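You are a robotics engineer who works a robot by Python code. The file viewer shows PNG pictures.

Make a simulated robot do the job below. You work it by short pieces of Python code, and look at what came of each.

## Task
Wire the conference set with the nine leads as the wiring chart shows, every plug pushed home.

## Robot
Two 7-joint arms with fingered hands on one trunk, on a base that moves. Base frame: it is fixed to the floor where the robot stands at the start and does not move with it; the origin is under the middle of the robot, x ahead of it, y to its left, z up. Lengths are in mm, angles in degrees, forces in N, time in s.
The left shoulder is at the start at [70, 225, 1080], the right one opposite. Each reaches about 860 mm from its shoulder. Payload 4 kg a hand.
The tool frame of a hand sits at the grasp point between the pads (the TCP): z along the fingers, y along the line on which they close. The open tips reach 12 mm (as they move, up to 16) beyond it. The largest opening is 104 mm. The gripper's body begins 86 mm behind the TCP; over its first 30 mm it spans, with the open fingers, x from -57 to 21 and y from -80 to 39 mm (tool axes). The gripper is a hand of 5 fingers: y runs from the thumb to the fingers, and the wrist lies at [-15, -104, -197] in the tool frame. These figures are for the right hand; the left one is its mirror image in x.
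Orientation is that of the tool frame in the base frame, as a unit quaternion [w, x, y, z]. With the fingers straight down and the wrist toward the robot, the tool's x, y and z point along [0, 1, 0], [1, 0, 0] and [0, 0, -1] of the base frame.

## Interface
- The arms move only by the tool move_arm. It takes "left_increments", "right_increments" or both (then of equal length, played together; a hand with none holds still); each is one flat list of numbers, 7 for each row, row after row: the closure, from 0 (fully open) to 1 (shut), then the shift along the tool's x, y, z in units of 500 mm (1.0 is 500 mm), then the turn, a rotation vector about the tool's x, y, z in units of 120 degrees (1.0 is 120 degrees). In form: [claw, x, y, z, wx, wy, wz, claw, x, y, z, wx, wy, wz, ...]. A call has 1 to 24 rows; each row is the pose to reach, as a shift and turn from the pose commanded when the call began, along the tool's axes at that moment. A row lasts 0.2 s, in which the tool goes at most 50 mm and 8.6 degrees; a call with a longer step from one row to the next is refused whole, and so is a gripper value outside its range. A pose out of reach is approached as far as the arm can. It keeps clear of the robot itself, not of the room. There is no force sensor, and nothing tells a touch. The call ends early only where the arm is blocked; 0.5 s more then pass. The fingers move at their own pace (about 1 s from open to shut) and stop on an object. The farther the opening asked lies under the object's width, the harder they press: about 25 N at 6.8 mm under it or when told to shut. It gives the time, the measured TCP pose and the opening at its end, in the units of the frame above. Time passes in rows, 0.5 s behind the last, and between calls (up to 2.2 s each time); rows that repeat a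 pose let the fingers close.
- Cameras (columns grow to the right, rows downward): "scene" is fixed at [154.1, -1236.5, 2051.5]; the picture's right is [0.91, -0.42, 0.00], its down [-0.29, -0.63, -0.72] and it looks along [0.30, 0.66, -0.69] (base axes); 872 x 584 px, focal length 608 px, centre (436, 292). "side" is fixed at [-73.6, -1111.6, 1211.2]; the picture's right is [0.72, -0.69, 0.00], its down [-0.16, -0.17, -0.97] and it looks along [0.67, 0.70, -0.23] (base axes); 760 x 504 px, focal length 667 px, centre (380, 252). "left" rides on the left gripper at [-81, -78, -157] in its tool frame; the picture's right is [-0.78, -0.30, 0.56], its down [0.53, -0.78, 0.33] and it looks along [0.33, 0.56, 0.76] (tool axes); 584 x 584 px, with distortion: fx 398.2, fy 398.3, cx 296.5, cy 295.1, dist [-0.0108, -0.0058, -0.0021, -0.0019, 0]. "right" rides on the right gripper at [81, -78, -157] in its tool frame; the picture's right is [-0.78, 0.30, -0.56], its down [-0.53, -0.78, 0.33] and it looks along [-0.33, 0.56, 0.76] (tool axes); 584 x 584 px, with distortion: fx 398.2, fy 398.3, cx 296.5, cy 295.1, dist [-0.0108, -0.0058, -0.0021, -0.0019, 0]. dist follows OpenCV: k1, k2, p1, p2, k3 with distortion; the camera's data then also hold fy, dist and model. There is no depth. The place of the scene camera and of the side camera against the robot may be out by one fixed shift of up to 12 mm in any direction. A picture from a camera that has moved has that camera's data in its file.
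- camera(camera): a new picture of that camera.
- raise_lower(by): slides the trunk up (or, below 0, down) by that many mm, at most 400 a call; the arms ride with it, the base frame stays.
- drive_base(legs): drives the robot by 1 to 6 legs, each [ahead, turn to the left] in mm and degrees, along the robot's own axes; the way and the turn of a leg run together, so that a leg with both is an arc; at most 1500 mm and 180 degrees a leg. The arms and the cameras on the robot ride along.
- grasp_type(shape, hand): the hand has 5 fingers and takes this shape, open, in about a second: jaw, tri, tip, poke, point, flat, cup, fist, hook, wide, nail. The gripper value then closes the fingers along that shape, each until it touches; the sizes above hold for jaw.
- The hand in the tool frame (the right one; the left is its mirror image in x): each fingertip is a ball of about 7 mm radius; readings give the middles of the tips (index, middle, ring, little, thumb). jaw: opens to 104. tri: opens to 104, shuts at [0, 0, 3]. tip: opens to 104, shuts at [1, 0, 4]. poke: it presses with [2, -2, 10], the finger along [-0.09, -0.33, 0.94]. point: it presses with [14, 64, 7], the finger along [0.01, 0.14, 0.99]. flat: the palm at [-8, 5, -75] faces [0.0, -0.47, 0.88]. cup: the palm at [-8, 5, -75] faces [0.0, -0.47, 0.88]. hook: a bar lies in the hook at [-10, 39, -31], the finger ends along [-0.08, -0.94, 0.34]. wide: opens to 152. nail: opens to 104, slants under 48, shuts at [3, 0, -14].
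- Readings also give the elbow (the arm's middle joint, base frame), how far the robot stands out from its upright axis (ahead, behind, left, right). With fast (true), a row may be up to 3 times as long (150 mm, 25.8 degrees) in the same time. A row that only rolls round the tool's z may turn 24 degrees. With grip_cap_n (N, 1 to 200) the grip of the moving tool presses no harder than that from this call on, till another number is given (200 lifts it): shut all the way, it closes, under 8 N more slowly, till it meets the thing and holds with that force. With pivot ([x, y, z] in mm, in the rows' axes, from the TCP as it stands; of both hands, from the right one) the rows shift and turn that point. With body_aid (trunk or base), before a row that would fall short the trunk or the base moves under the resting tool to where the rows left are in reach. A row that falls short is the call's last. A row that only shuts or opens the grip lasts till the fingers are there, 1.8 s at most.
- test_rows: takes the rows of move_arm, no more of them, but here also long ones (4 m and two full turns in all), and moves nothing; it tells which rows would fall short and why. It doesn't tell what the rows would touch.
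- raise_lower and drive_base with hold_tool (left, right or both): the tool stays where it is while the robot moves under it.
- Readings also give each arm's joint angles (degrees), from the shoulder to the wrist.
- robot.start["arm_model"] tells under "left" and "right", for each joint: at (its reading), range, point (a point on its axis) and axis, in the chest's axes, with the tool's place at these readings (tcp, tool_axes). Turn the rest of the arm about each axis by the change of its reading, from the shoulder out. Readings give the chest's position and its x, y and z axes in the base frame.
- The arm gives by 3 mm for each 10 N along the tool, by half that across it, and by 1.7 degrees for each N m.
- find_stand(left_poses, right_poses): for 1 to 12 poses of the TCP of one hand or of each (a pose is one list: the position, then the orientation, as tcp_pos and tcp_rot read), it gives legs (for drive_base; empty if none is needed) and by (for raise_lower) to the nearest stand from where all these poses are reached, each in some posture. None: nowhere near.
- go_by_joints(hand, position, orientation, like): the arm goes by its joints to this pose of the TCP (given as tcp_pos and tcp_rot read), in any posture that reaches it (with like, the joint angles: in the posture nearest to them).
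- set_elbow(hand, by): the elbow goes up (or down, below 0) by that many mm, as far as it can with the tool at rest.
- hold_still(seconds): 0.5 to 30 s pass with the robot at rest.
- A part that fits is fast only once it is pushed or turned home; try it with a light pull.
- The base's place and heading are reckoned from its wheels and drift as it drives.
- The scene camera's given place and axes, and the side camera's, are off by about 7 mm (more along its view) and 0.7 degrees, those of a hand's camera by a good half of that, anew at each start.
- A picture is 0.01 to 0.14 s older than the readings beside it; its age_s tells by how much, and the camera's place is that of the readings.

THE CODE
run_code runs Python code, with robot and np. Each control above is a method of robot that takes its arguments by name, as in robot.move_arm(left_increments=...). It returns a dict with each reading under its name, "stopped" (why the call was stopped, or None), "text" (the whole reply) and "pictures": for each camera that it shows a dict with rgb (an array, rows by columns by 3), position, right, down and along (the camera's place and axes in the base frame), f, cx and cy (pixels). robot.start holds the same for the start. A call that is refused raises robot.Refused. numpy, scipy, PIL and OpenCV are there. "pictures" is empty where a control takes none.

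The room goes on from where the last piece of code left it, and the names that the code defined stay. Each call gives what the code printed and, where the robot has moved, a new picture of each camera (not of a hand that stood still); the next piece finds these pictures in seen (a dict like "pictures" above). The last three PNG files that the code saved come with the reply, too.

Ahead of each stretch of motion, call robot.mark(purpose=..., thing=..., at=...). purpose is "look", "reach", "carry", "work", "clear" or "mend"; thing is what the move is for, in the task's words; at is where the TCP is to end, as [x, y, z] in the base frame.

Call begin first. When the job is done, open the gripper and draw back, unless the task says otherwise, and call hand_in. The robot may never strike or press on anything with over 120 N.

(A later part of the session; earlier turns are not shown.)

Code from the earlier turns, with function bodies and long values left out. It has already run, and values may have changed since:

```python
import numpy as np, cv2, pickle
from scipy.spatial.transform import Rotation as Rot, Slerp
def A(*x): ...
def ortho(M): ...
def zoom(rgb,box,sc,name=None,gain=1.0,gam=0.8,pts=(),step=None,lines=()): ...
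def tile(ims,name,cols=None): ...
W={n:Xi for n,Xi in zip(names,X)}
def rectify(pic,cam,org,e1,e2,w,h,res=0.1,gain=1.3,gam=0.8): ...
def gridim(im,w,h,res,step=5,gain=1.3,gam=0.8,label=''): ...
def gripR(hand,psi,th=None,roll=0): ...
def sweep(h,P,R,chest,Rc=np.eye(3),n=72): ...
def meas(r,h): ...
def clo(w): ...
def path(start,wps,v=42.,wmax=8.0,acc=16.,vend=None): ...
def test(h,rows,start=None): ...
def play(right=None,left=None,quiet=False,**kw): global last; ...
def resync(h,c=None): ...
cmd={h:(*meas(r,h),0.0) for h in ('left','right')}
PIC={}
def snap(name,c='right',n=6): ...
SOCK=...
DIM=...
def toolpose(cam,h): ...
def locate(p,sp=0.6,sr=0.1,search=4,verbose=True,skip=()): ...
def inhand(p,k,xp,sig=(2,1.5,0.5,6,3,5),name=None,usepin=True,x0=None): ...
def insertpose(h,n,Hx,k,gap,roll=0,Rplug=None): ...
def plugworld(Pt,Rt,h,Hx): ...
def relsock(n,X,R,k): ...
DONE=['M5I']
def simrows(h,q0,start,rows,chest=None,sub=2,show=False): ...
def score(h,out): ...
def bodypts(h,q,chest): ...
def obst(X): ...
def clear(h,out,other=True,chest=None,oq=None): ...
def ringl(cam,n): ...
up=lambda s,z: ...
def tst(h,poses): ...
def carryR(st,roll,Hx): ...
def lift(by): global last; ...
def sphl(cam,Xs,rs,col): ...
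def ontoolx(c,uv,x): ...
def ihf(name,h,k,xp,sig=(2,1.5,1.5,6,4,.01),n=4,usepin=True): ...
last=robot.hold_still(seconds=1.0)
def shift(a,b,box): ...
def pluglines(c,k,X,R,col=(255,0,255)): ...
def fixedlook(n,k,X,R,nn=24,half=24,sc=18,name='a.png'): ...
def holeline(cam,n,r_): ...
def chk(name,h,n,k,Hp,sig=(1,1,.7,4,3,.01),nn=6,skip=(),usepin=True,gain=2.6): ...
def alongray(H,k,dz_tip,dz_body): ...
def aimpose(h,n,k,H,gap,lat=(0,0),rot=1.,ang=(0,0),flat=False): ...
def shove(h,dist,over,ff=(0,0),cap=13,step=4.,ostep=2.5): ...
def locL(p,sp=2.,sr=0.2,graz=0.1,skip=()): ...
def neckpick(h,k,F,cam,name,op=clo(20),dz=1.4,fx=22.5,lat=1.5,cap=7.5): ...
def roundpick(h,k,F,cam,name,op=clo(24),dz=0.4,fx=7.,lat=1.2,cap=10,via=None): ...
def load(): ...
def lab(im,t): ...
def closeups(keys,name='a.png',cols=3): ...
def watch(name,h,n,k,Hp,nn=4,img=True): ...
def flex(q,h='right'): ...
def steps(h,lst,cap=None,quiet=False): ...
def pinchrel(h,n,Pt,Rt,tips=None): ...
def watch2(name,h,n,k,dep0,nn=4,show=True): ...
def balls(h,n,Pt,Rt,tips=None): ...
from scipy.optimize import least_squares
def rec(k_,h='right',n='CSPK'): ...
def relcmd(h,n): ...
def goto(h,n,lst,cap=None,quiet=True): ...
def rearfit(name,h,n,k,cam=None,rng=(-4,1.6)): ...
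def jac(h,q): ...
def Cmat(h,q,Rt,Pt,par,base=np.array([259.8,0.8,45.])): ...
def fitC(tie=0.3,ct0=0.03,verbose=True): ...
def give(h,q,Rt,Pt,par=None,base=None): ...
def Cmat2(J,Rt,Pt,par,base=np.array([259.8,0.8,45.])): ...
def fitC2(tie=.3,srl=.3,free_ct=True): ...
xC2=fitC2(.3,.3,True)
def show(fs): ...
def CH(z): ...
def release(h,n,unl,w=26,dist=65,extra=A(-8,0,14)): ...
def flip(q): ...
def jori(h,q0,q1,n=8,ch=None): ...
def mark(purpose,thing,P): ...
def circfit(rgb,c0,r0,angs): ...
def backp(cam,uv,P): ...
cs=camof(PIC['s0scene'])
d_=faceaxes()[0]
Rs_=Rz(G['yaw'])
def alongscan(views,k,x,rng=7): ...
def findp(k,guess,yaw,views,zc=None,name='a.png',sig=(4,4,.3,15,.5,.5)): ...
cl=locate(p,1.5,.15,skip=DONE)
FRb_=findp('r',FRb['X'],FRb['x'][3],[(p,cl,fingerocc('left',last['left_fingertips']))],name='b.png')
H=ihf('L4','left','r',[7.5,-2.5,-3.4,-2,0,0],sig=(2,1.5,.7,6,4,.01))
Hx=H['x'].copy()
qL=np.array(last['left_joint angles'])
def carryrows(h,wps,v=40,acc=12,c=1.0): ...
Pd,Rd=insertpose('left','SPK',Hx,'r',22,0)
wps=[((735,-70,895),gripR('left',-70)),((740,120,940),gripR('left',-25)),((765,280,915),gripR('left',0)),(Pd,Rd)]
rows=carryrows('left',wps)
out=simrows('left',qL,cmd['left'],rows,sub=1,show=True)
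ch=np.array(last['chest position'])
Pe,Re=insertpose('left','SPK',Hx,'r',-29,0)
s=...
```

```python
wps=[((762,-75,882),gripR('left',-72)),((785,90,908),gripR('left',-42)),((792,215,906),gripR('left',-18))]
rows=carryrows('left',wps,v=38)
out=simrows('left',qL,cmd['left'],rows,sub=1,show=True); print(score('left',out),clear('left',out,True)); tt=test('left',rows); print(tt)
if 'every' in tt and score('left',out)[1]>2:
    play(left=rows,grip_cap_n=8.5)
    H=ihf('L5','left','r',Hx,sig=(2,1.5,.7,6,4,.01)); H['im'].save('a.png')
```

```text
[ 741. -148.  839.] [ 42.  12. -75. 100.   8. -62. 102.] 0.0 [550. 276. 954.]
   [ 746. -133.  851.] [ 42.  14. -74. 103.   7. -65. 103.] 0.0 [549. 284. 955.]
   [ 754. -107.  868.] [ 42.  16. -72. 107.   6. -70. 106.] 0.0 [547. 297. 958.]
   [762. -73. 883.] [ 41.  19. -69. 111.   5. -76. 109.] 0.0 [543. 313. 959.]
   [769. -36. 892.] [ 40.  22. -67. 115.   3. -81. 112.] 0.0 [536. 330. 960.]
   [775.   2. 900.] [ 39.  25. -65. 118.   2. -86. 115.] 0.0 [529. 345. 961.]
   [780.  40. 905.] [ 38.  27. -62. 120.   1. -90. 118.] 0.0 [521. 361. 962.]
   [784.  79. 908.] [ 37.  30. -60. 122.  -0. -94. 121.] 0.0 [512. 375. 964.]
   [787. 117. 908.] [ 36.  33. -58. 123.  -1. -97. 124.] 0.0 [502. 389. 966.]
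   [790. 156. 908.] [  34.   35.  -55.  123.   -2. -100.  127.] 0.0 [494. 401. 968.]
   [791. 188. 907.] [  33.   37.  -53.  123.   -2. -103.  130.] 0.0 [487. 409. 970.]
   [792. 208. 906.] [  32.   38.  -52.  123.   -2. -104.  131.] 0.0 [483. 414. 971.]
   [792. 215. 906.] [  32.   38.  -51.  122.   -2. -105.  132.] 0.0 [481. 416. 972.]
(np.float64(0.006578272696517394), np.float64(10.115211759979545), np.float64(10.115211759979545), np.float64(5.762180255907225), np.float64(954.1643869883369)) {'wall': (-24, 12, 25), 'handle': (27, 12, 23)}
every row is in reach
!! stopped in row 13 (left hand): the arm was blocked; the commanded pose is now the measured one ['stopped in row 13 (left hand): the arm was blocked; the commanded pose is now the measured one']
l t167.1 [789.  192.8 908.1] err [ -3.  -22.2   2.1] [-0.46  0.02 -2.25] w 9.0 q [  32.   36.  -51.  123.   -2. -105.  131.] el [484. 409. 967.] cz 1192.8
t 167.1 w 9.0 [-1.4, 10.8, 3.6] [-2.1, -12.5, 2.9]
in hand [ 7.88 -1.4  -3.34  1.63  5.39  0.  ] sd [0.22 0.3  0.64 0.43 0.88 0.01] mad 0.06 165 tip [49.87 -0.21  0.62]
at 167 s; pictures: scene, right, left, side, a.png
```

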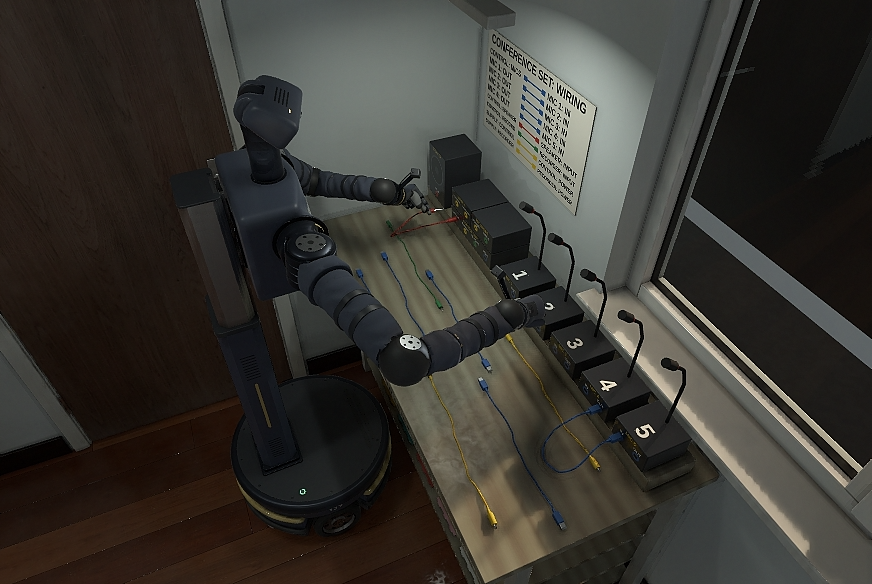

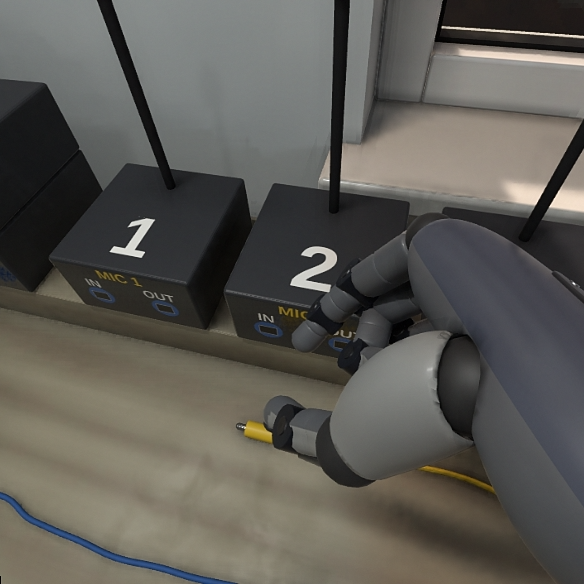

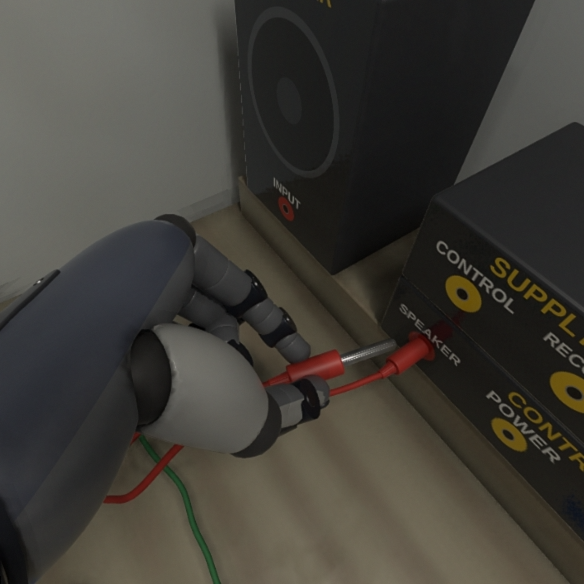

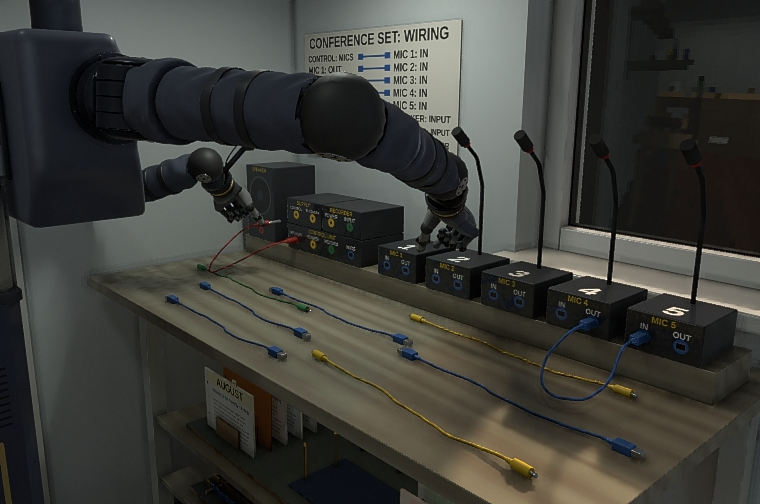

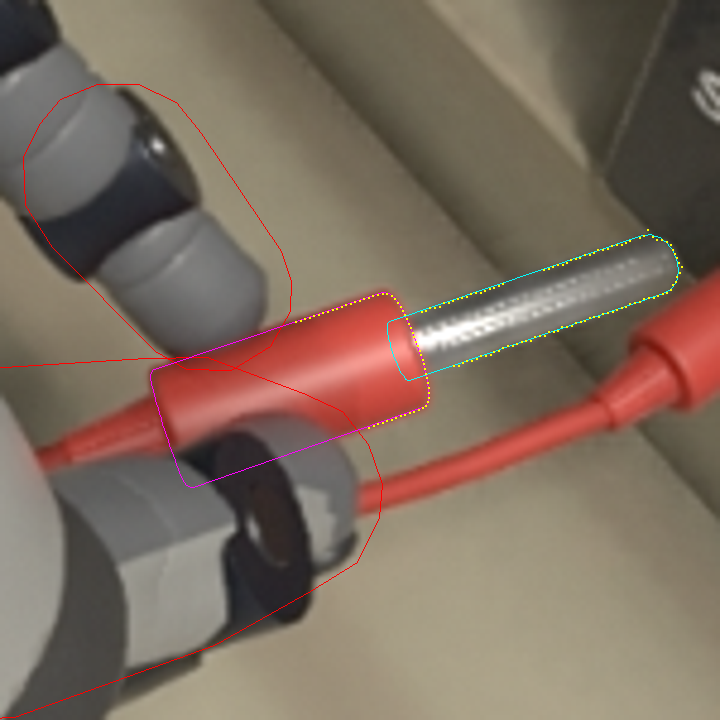

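```python
print(load(),last['robot x, y, heading'],last['chest position'],cmd['left'][0],meas(last,'left')[0])
mark('mend','left elbow off the wall',meas(last,'left')[0])
r=robot.set_elbow(hand='left',by=-70); last=r
print(r['stopped'],r['left_elbow'],r['left_joint angles'],load(),r['robot x, y, heading'],r['chest position'],meas(r,'left')[0],meas(r,'right')[0]-cmd['right'][0]); print(r['text'][:200])
```

```text
[37.24 -5.16 -9.74] [259.8, 0.7, -0.1] [257.2, -6.1, 1192.8] [792. 215. 906.] [789.  192.8 908.1]
None [434.7, 335.5, 896.4] [16.1, 20.5, -30.5, 123.3, -18.3, -100.8, 108.4] [  2.86   1.15 -18.33] [260.1, 0.7, -0.2] [258.7, -0.5, 1193.2] [789.7 198.2 906.8] [ 0.11 -1.63 -0.4 ]
clock: 168.3
left_tcp_pos: [789.7, 198.2, 906.8]
left_tcp_rot: [0.319, 0.164, 0.931, -0.064]
left_gripper_width: 9.2
left_shape: tip
left_fingertips: [[-1.4, 10.8, 3.6], [8.9, -3.6, -54.9], [25.0, -5.
at 168 s; pictures: scene, right, left, side
```

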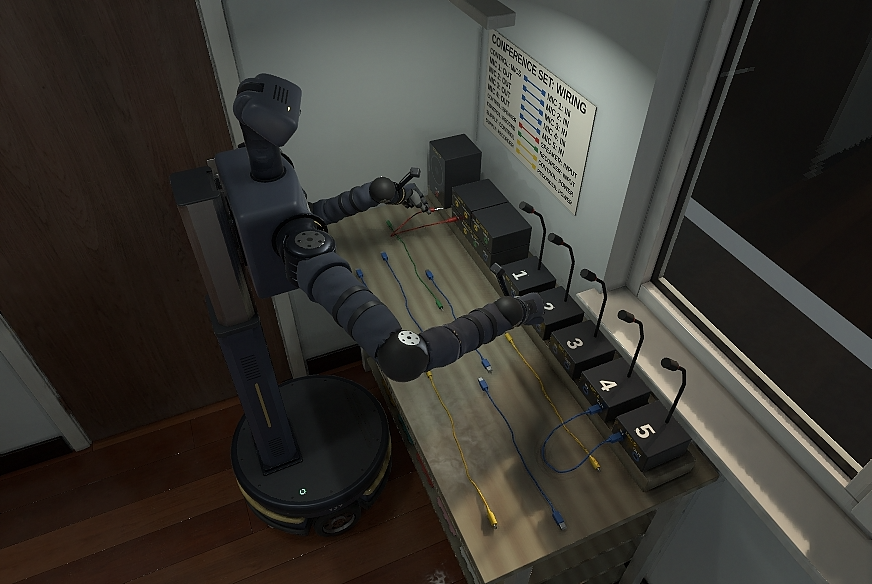

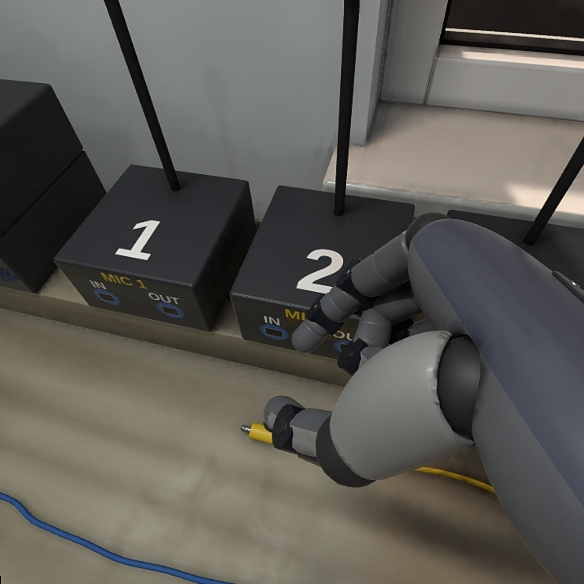

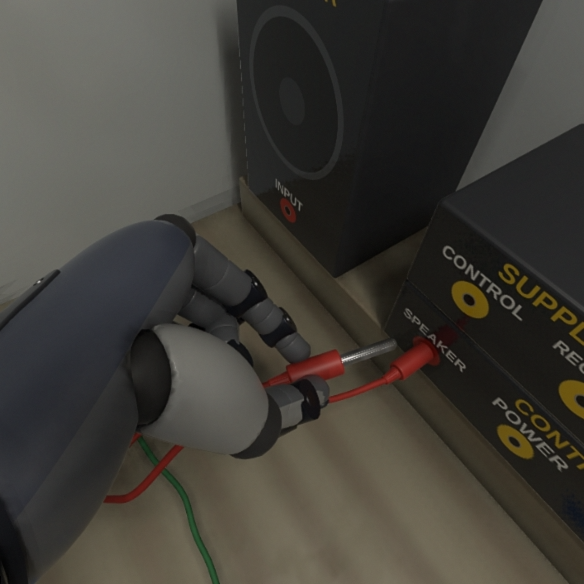

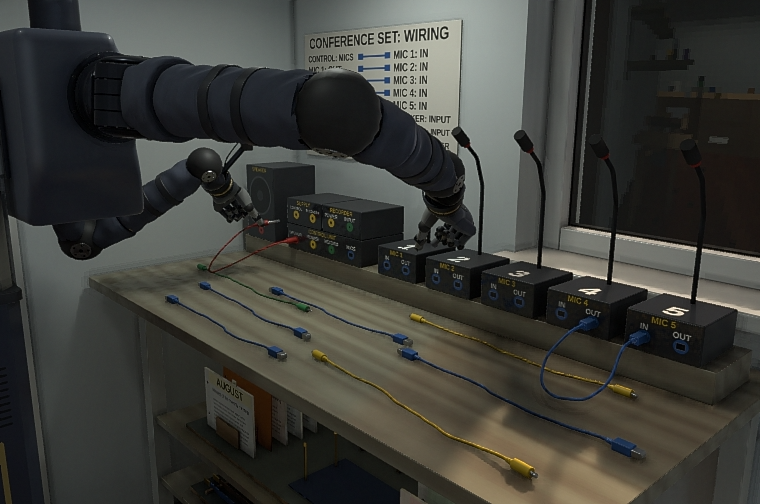

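```python
resync('left'); resync('right'); print(cmd['left'][0],cmd['right'][0],cmd['left'][2],cmd['right'][2])
_load0=load; LD0=A(2.3,1.1,-18.3)
def load(): return _load0()-LD0
def safe(h,rows,extra=(),arm=25,hand=4,show=False,allow=()):
    out=simrows(h,last[h+'_joint angles'],cmd[h],list(rows)+list(extra),sub=1,show=show); e,m,me,st,el=score(h,out)
    ch=np.array(last['chest position']); worst={}
    for o in out:
        B=bodypts(h,o[0],ch); B=np.c_[B[0],B[1]] if isinstance(B,tuple) else B
        for nm,dv in obst(B[:,:3]).items():
            dv=dv-B[:,3]
            for tag,sl in (('hand',slice(0,22)),('arm',slice(22,None))):
                worst[(nm,tag)]=min(worst.get((nm,tag),1e9),dv[sl].min())
    oth=clear(h,out,True).get('other arm')
    bad=[(k,round(v)) for k,v in worst.items() if v<(arm if k[1]=='arm' else hand) and k[0] not in allow]
    if oth is not None and oth[0]<25: bad.append(('other arm',oth))
    tt=test(h,list(rows)+list(extra)); ok=(not bad) and 'every' in tt and e<1
    print(len(rows),'rows; err %.1f margin %.0f end %.0f step %.0f'%(e,m,me,st),'q',np.round(out[len(rows)-1][0]),'elbow',np.round(out[len(rows)-1][2]),{k:round(v) for k,v in worst.items() if v<45},'other',oth,'|',tt[:200],'' if ok else '\n  NOT OK %s'%bad)
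    return ok
print(type(bodypts('left',np.array(last['left_joint angles']),ch)))
H=ihf('L6','left','r',H['x'],sig=(2,1.5,.7,6,4,.01)); Hx=H['x'].copy()
Pd,Rd=insertpose('left','SPK',Hx,'r',22,0)
rows=carryrows('left',[((798,290,895),ortho(Rot.from_matrix(np.array([cmd['left'][1],Rd])).mean([.25,.75]).as_matrix())),(Pd,Rd)],v=32)
ok=safe('left',rows,[(Pd+d_*s,Rd,1) for s in (20,40,55)],show=True,allow=('speaker',))
```

```text
[789.7 198.2 906.8] [ 801.2 -327.   938.4] 1.0 0.7692307692307692
<class 'tuple'>
t 168.3 w 9.2 [-1.4, 10.8, 3.6] [-2.6, -12.1, 2.6]
in hand [ 7.91 -1.46 -3.25  1.39  6.07  0.  ] sd [0.23 0.3  0.64 0.43 0.9  0.01] mad 0.05 163 tip [49.86 -0.44  1.21]
   [790. 204. 907.] [  16.   21.  -30.  123.  -18. -101.  108.] 0.0 [433. 332. 898.]
   [790. 220. 906.] [  16.   21.  -29.  123.  -18. -103.  108.] 0.0 [433. 335. 900.]
   [792. 245. 904.] [  17.   22.  -26.  121.  -17. -104.  109.] 0.0 [434. 340. 902.]
   [796. 274. 899.] [  17.   23.  -23.  119.  -17. -105.  109.] 0.0 [434. 347. 905.]
   [800. 302. 890.] [  17.   24.  -21.  116.  -16. -104.  109.] 0.0 [433. 355. 908.]
   [807. 321. 874.] [  16.   25.  -20.  113.  -15. -101.  110.] 0.0 [430. 359. 909.]
   [811. 332. 863.] [ 16.  25. -19. 110. -15. -99. 111.] 0.0 [428. 361. 909.]
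   [813. 335. 859.] [ 16.  26. -19. 110. -15. -99. 111.] 0.0 [427. 361. 909.]
   [833. 335. 859.] [ 19.  24. -19. 105. -15. -97. 111.] 0.0 [444. 355. 912.]
   [853. 334. 859.] [ 22.  23. -20. 101. -15. -96. 111.] 0.0 [460. 349. 917.]
   [868. 334. 859.] [ 24.  23. -21.  98. -15. -95. 111.] 0.0 [471. 344. 920.]
8 rows; err 0.0 margin 10 end 20 step 4 q [ 16.  26. -19. 110. -15. -99. 111.] elbow [427. 361. 909.] {('plinth', 'hand'): 20, ('speaker', 'hand'): 8, ('wall', 'arm'): 32, ('handle', 'arm'): 21} other None | every row is in reach 
  NOT OK [(('handle', 'arm'), 21)]
at 168 s; pictures: scene, side
```

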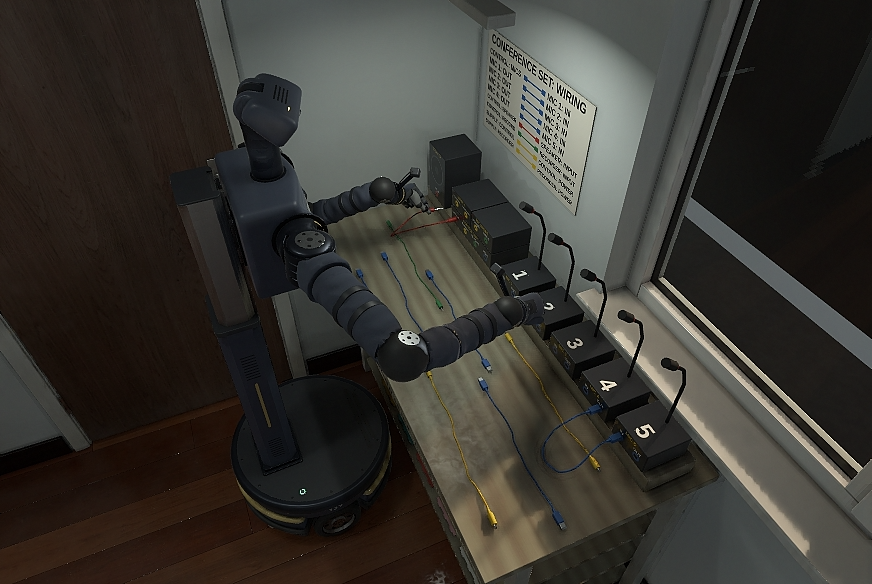

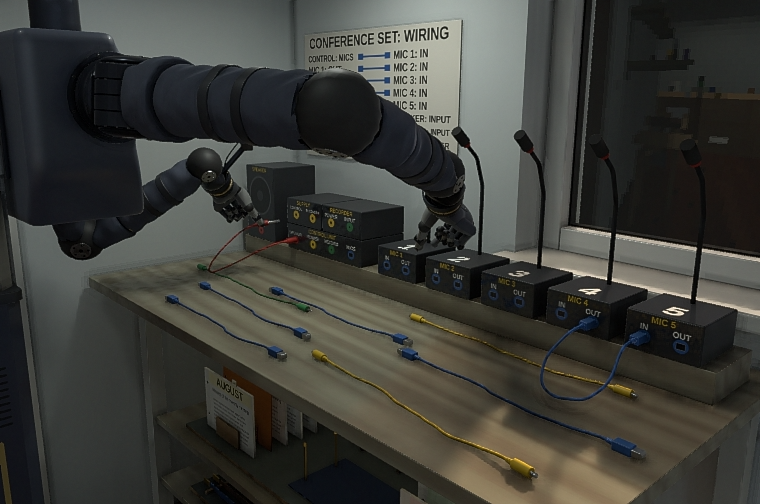

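```python
r=robot.set_elbow(hand='left',by=-16); last=r; print(r['stopped'],r['left_elbow'],meas(r,'left')[0]-cmd['left'][0])
ok=safe('left',rows,[(Pd+d_*s,Rd,1) for s in (20,40,55)])
if ok:
    mark('carry','red lead, second plug to SPEAKER INPUT',Pd)
    play(left=rows,grip_cap_n=8.5)
    H=chk('L7','left','SPK','r',Hx,sig=(1,1,.7,4,3,.01)); print(load())
```

```text
None [419.0, 306.1, 886.6] [ 0.2 -1.9  0.9]
8 rows; err 0.0 margin 12 end 22 step 4 q [ 14.  20. -14. 110. -19. -97. 106.] elbow [422. 335. 896.] {('plinth', 'hand'): 20, ('speaker', 'hand'): 8, ('handle', 'arm'): 35} other None | every row is in reach 
l t170.8 [813.2 334.  858.8] err [ 0.4  -1.32 -0.39] [-0.16  0.1  -0.07] w 9.3 q [ 14.  20. -13. 110. -20. -97. 105.] el [423. 334. 897.] cz 1193.1
located [ 0.64 -0.37  0.16 -0.   -0.   -0.  ] {'SPK': ([-0.01, 0.0], 72)}
in hand [ 7.82 -1.42 -3.48  2.37  3.16  0.  ] sd [0.21 0.29 0.62 0.48 1.09 0.01] mad 0.09 151 tip [49.92  0.32 -1.15]
w 9.3 true-cmd [ 0.07 -0.3   0.26] tip rel SPK (array([-22.09,   0.46,  -2.04]), array([ 0.98, -2.84,  0.07]))
[-2.3   0.05 -0.03]
at 171 s; pictures: scene, left, side
```

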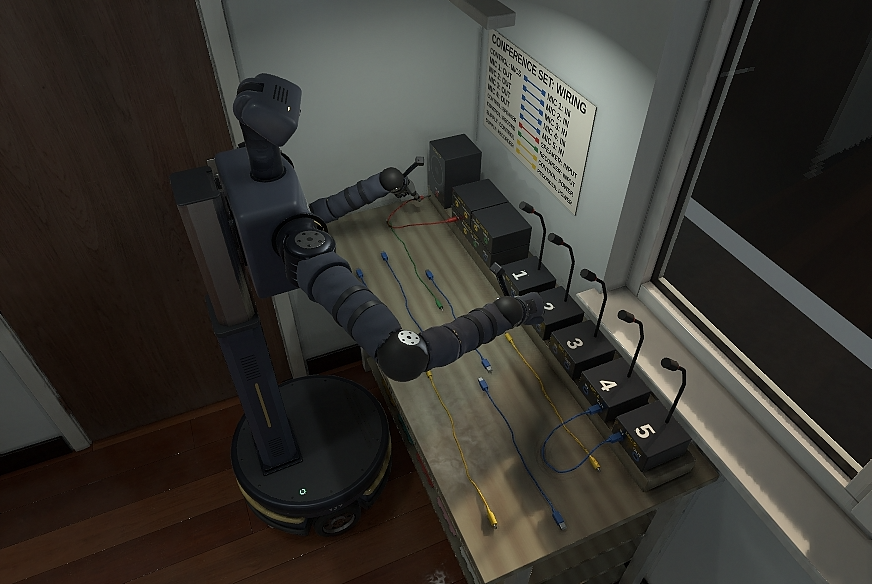

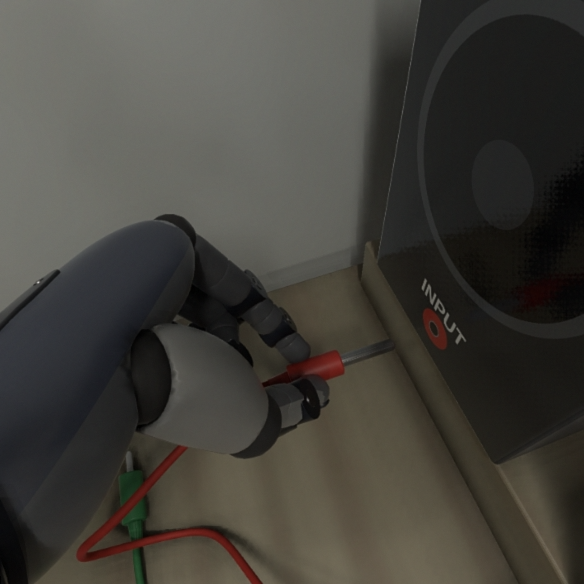

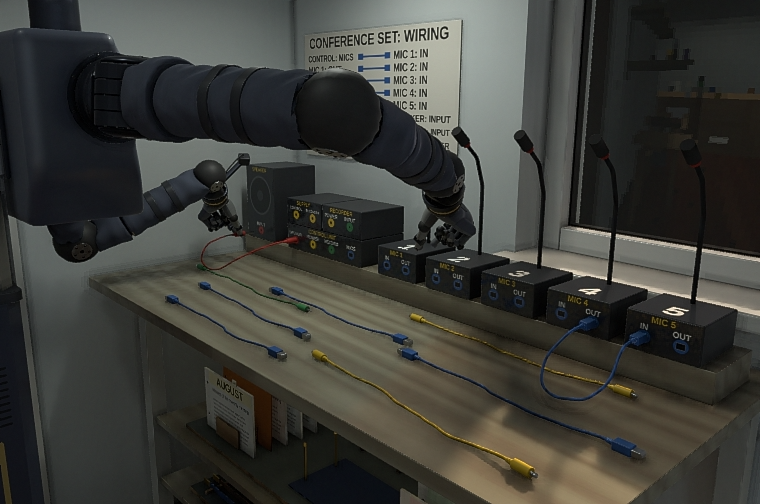

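```python
H['im'].save('b.png')
o=fixedlook('SPK','r',H['Xw'],H['Rw'],nn=24,half=22,sc=18,name='c.png')
```

```text
at 171 s; pictures: b.png, c.png
```

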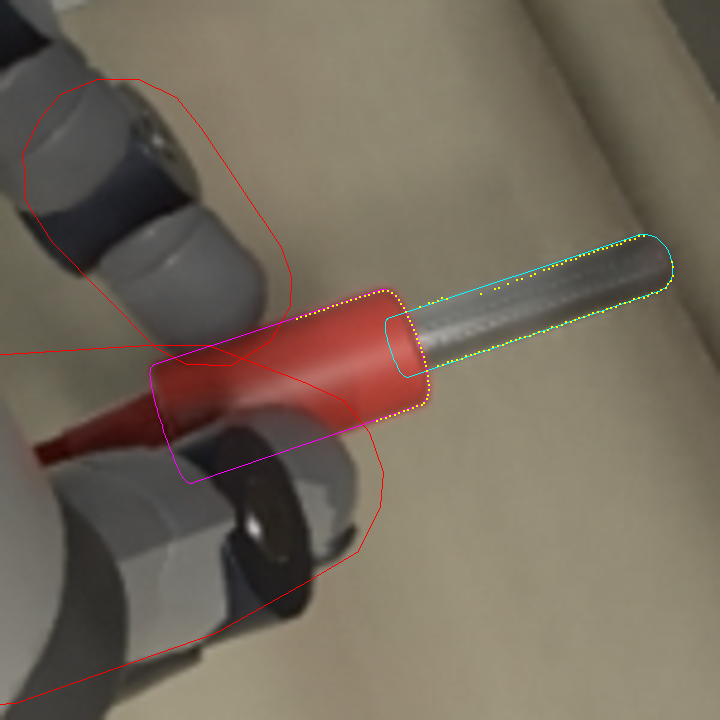

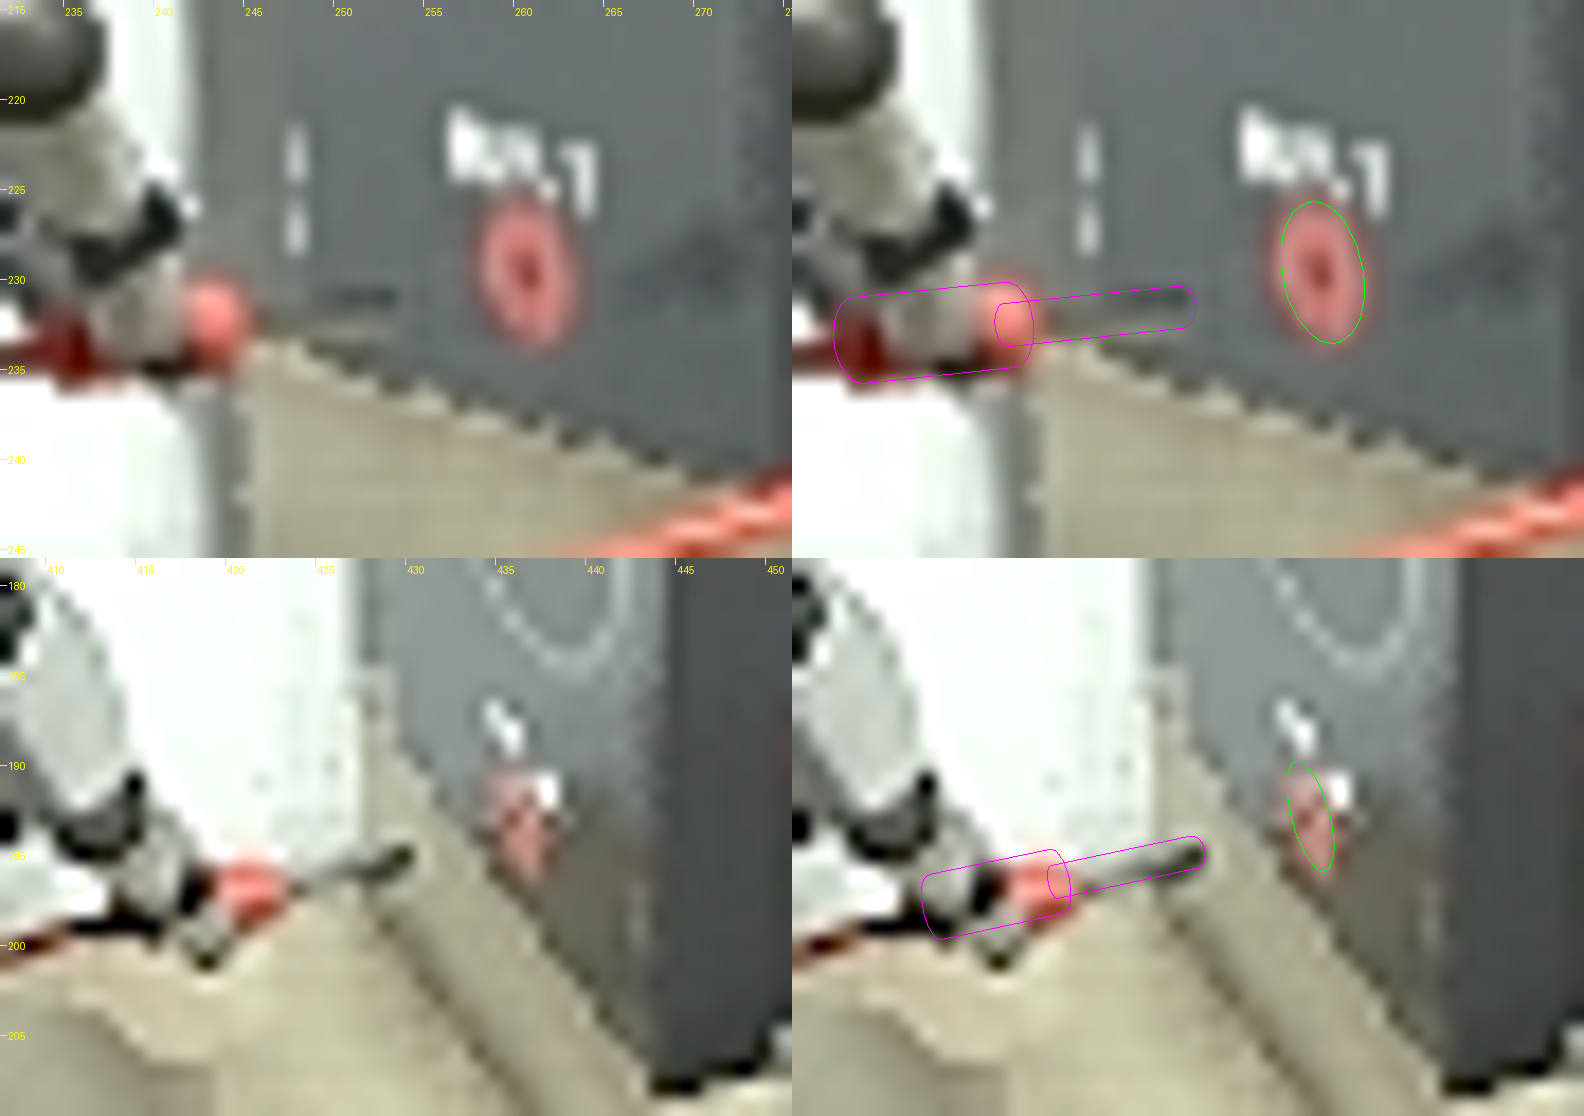

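```python
def withH(H,h,x):
    H=dict(H); H['x']=np.array(x,float); H['Xw'],H['Rw']=plugworld(H['Pt'],H['Rt'],h,H['x']); return H
Hm=withH(H,'left',(H['x']+Hx)/2); print(Hm['x'],relsock('SPK',Hm['Xw'],Hm['Rw'],'r'))
tg=aimpose('left','SPK','r',Hm,4.0); rows=path(cmd['left'],[tg],v=10,acc=6)
if safe('left',rows):
    play(left=rows,grip_cap_n=8.5)
    H=chk('L8','left','SPK','r',Hm['x'],sig=(1,1,.6,4,3,.01)); print(load())
    tile([zoom(PIC[k_]['rgb'],(335,325,415,385),9,None,3,step=10) for k_ in ('L4','L6','L7','L8')],'b.png',2); H['im'].save('c.png')
```

```text
[ 7.86 -1.44 -3.37  1.88  4.61  0.  ] (array([-21.99,   0.08,  -0.86]), array([ 0.49, -1.39,  0.02]))
4 rows; err 0.0 margin 19 end 21 step 1 q [ 16.  19. -14. 106. -20. -94. 106.] elbow [431. 329. 897.] {('speaker', 'hand'): 44, ('handle', 'arm'): 38} other None | every row is in reach 
l t172.0 [829.9 335.6 858.1] err [-0.79  0.45 -0.75] [-0.11 -0.29  0.2 ] w 9.3 q [ 15.  20. -14. 107. -20. -94. 107.] el [431. 333. 895.] cz 1193.1
located [ 0.07  0.19  0.11 -0.   -0.    0.  ] {'SPK': ([0.0, 0.0], 69)}
in hand [ 7.84 -1.48 -3.45  1.94  4.04  0.  ] sd [0.19 0.26 0.55 0.48 1.03 0.01] mad 0.08 151 tip [49.91 -0.06 -0.47]
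w 9.3 true-cmd [-0.7  -0.08  0.23] tip rel SPK (array([-4.78,  0.36, -0.19]), array([ 0.24, -0.18,  0.  ]))
[-2.3   0.05  0.54]
at 172 s; pictures: scene, left, side, b.png, c.png
```

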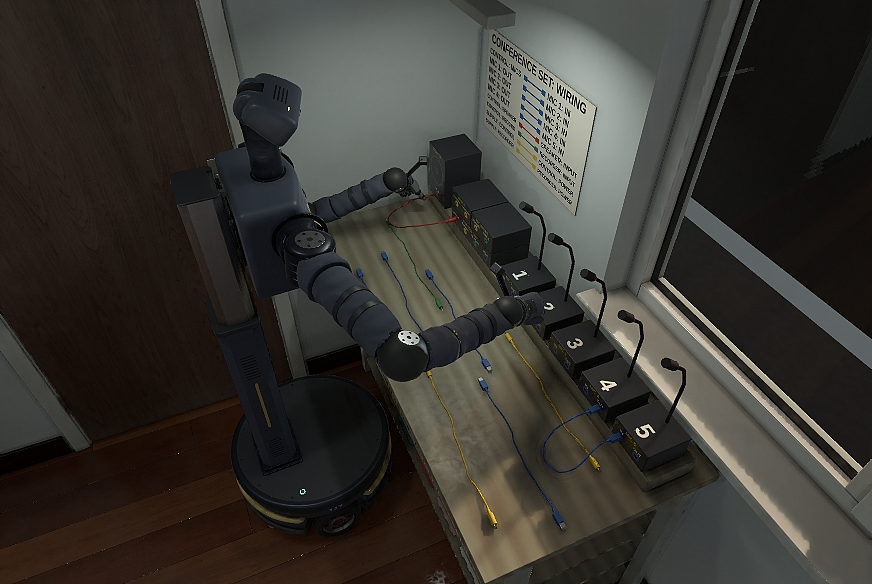

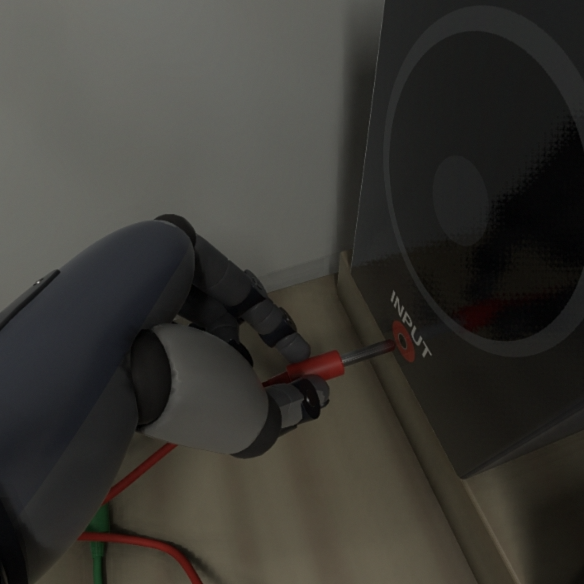

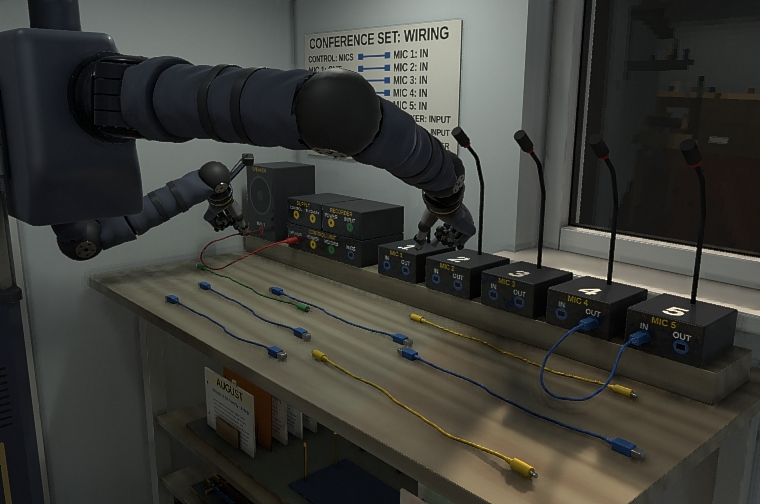

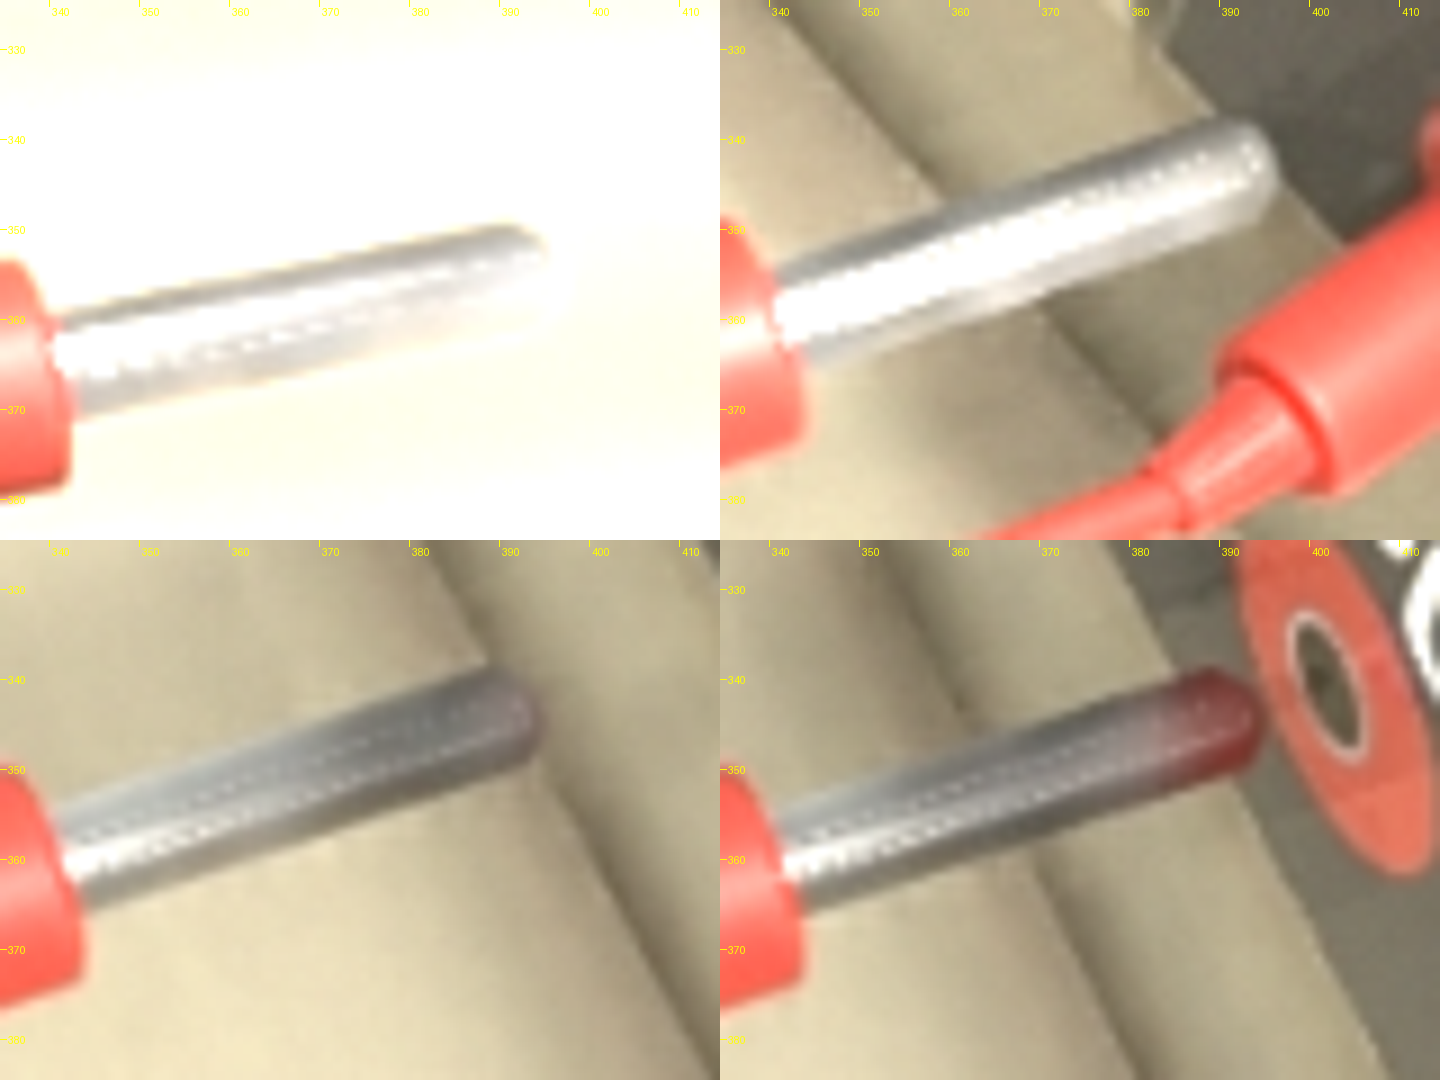

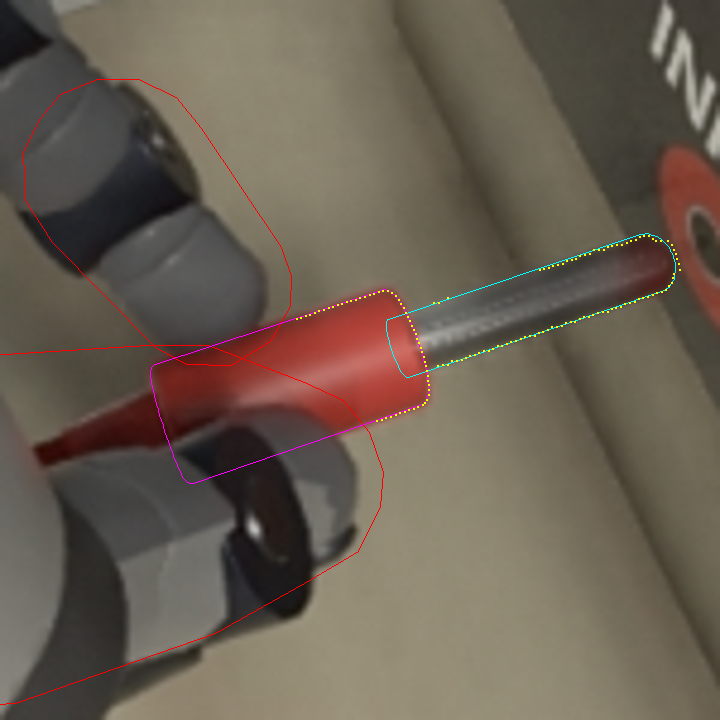

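```python
def give(h,par=None):
    par=xC2 if par is None else par; q=np.array(last[h+'_joint angles']); P,R=meas(last,h)
    M=Cmat2(jac(h,q),R,P,par[:11]); g=Rs_.T@M[:3]@(-d_); return g/abs(g[0]),abs(g[0]),M
g,cx,M=give('left'); print('give',g,cx,'load/N',M[6:]@-d_)
mark('work','red plug into SPEAKER INPUT',W['SPK']-d_*20)
steps('left',[(2.5,-0.3,0.1),(5,-0.3,0.1),(7.2,-0.3,0.1),(9.5,-0.3,0.1),(11.8,-0.3,0.1)],cap=10)
def watch3(name,h,n,k,dep0,Hp=None,nn=4):
    """plug partly in: in-hand fit of the body, plus what the socket tells"""
    p=snap(name,h,nn); cam=locate(p,1.5,0.15,search=4,skip=list(DONE)+([n] if len([1 for m in SOCK if m not in DONE and np.linalg.norm(W[m]-W[n])<150])>2 else []),verbose=False); Pt,Rt=toolpose(cam,h)
    Hn=inhand(p,k,Hp,sig=(3,1.5,.4,4,1.0,.01),usepin=False); X,R=plugworld(Pt,Rt,h,Hn['x']); rel=relsock(n,X,R,k)
    b=balls(h,n,Pt,Rt)
    print('  tip',rel[0],'body',Rs_.T@(X-W[n]),'ang',rel[1][:2],'true-cmd',Rs_.T@(Pt-cmd[h][0]),'load',load(),'\n  index',b[0],'thumb',b[1],'sep %.1f'%np.linalg.norm(b[0]-b[1]),list(p['rings']))
    g=200/np.percentile(p['rgb'][330:430,200:400],98); box=(185,320,335,420) if h=='right' else (258,315,408,415); D=DIM[k]
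    im=zoom(p['rgb'],box,6,None,g,step=10); im2=zoom(p['rgb'],box,6,None,g,lines=pluglines(cam,k,W[n]-d_*(D['pl']+D['L']-rel[0][0]),Rs_)+[(ringl(cam,n),(0,255,0))])
    tile([im,im2],'w%s.png'%name); Hn.update(Pt=Pt,Rt=Rt,rel=rel,Xw=X,Rw=R,cam=cam); return Hn
H2=watch3('L9','left','SPK','r',7,H['x'])
```

```text
give [-1.    0.18 -0.14] 0.19984416710487643 load/N [-0.01 -0.36  0.09]
l t173.5 [842.4 333.7 857.9] err [-0.08 -0.82 -1.05] [-0.19 -0.29  0.06] w 0.0 q [ 17.  19. -14. 104. -20. -93. 106.] el [442. 329. 898.] cz 1193.1
Traceback (most recent call last):
  File "code188", line 16, in <module>
    H2=watch3('L9','left','SPK','r',7,H['x'])
  File "code188", line 10, in watch3
    Hn=inhand(p,k,Hp,sig=(3,1.5,.4,4,1.0,.01),usepin=False); X,R=plugworld(Pt,Rt,h,Hn['x']); rel=relsock(n,X,R,k)
ValueError: need at least one array to concatenate
at 173 s; pictures: scene, left, side
```

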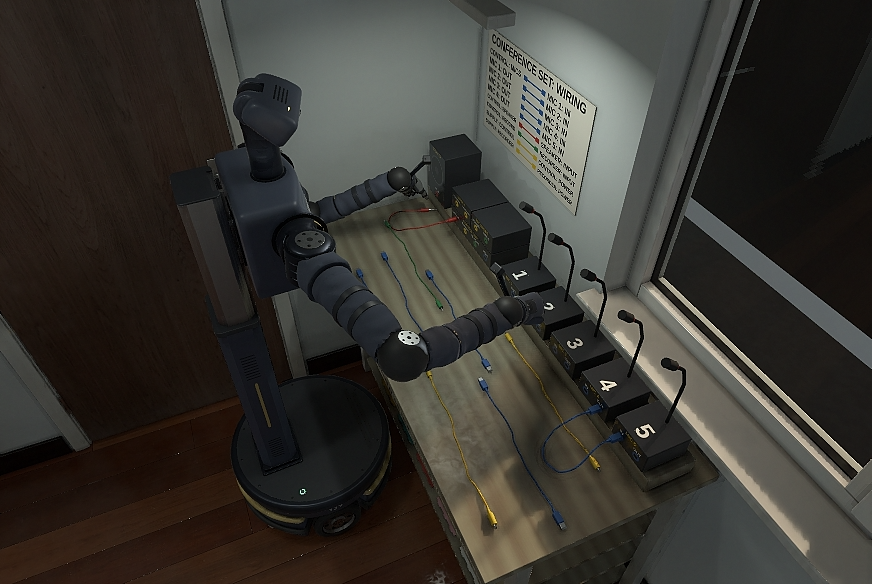

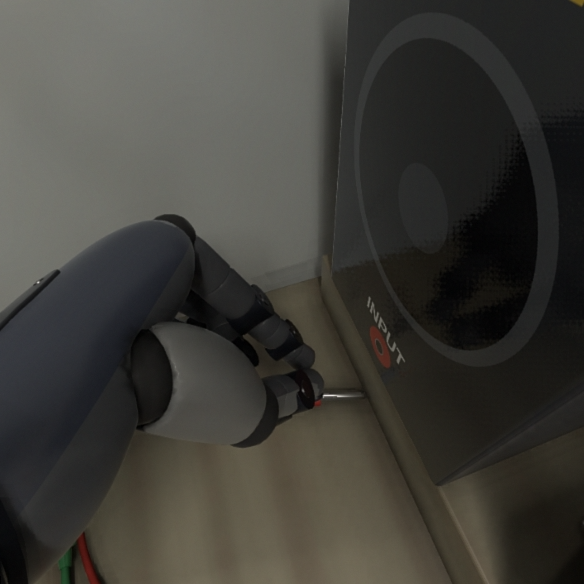

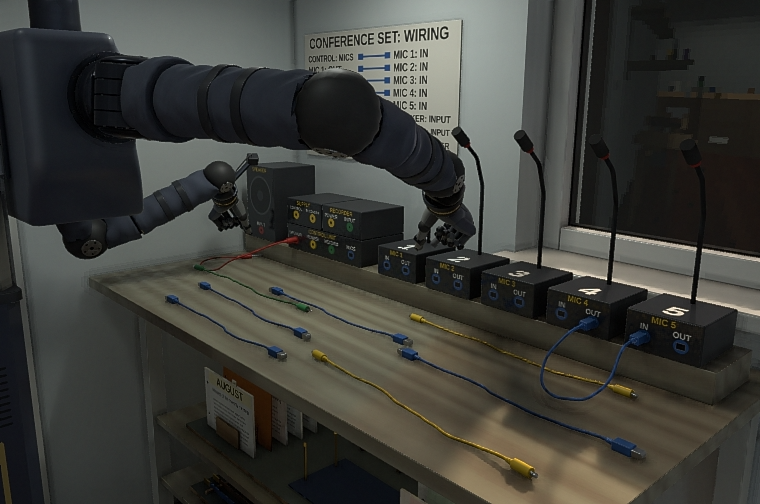

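```python
p=PIC['L9']; cl=locate(p,1.5,.15,skip=DONE); Pt,Rt=toolpose(cl,'left'); print(Rs_.T@(Pt-W['SPK']),Rs_.T@(Pt-cmd['left'][0]),load())
def onplane(cam,uv,z):
    s=least_squares(lambda x:cam.proj(A(x[0],x[1],z))-np.array(uv),[800,0.]); return A(*s.x,z)
pc=snap('f2c','scene',12); ps=snap('f2s','side',12)
im=gridim(rectify(p,cl,A(820,310,788.3),A(1,0,0),A(0,1,0),140,100,.15),140,100,.15,10,2.2)
im2=gridim(rectify(pc,cs,A(780,270,786),A(1,0,0),A(0,1,0),260,240,.36),260,240,.36,20,2.2)
tile([im,im2],'a.png'); zoom(ps['rgb'],(180,215,310,290),10,'b.png',2.2,step=10)
```

```text
located [ 0.46  0.48  0.37 -0.   -0.    0.  ] {'SPK': ([-0.0, 0.01], 72)}
[-41.8    1.22   3.17] [ 0.19 -0.48 -0.66] [-1.73 -0.53 -0.03]
at 173 s; pictures: a.png, b.png
```

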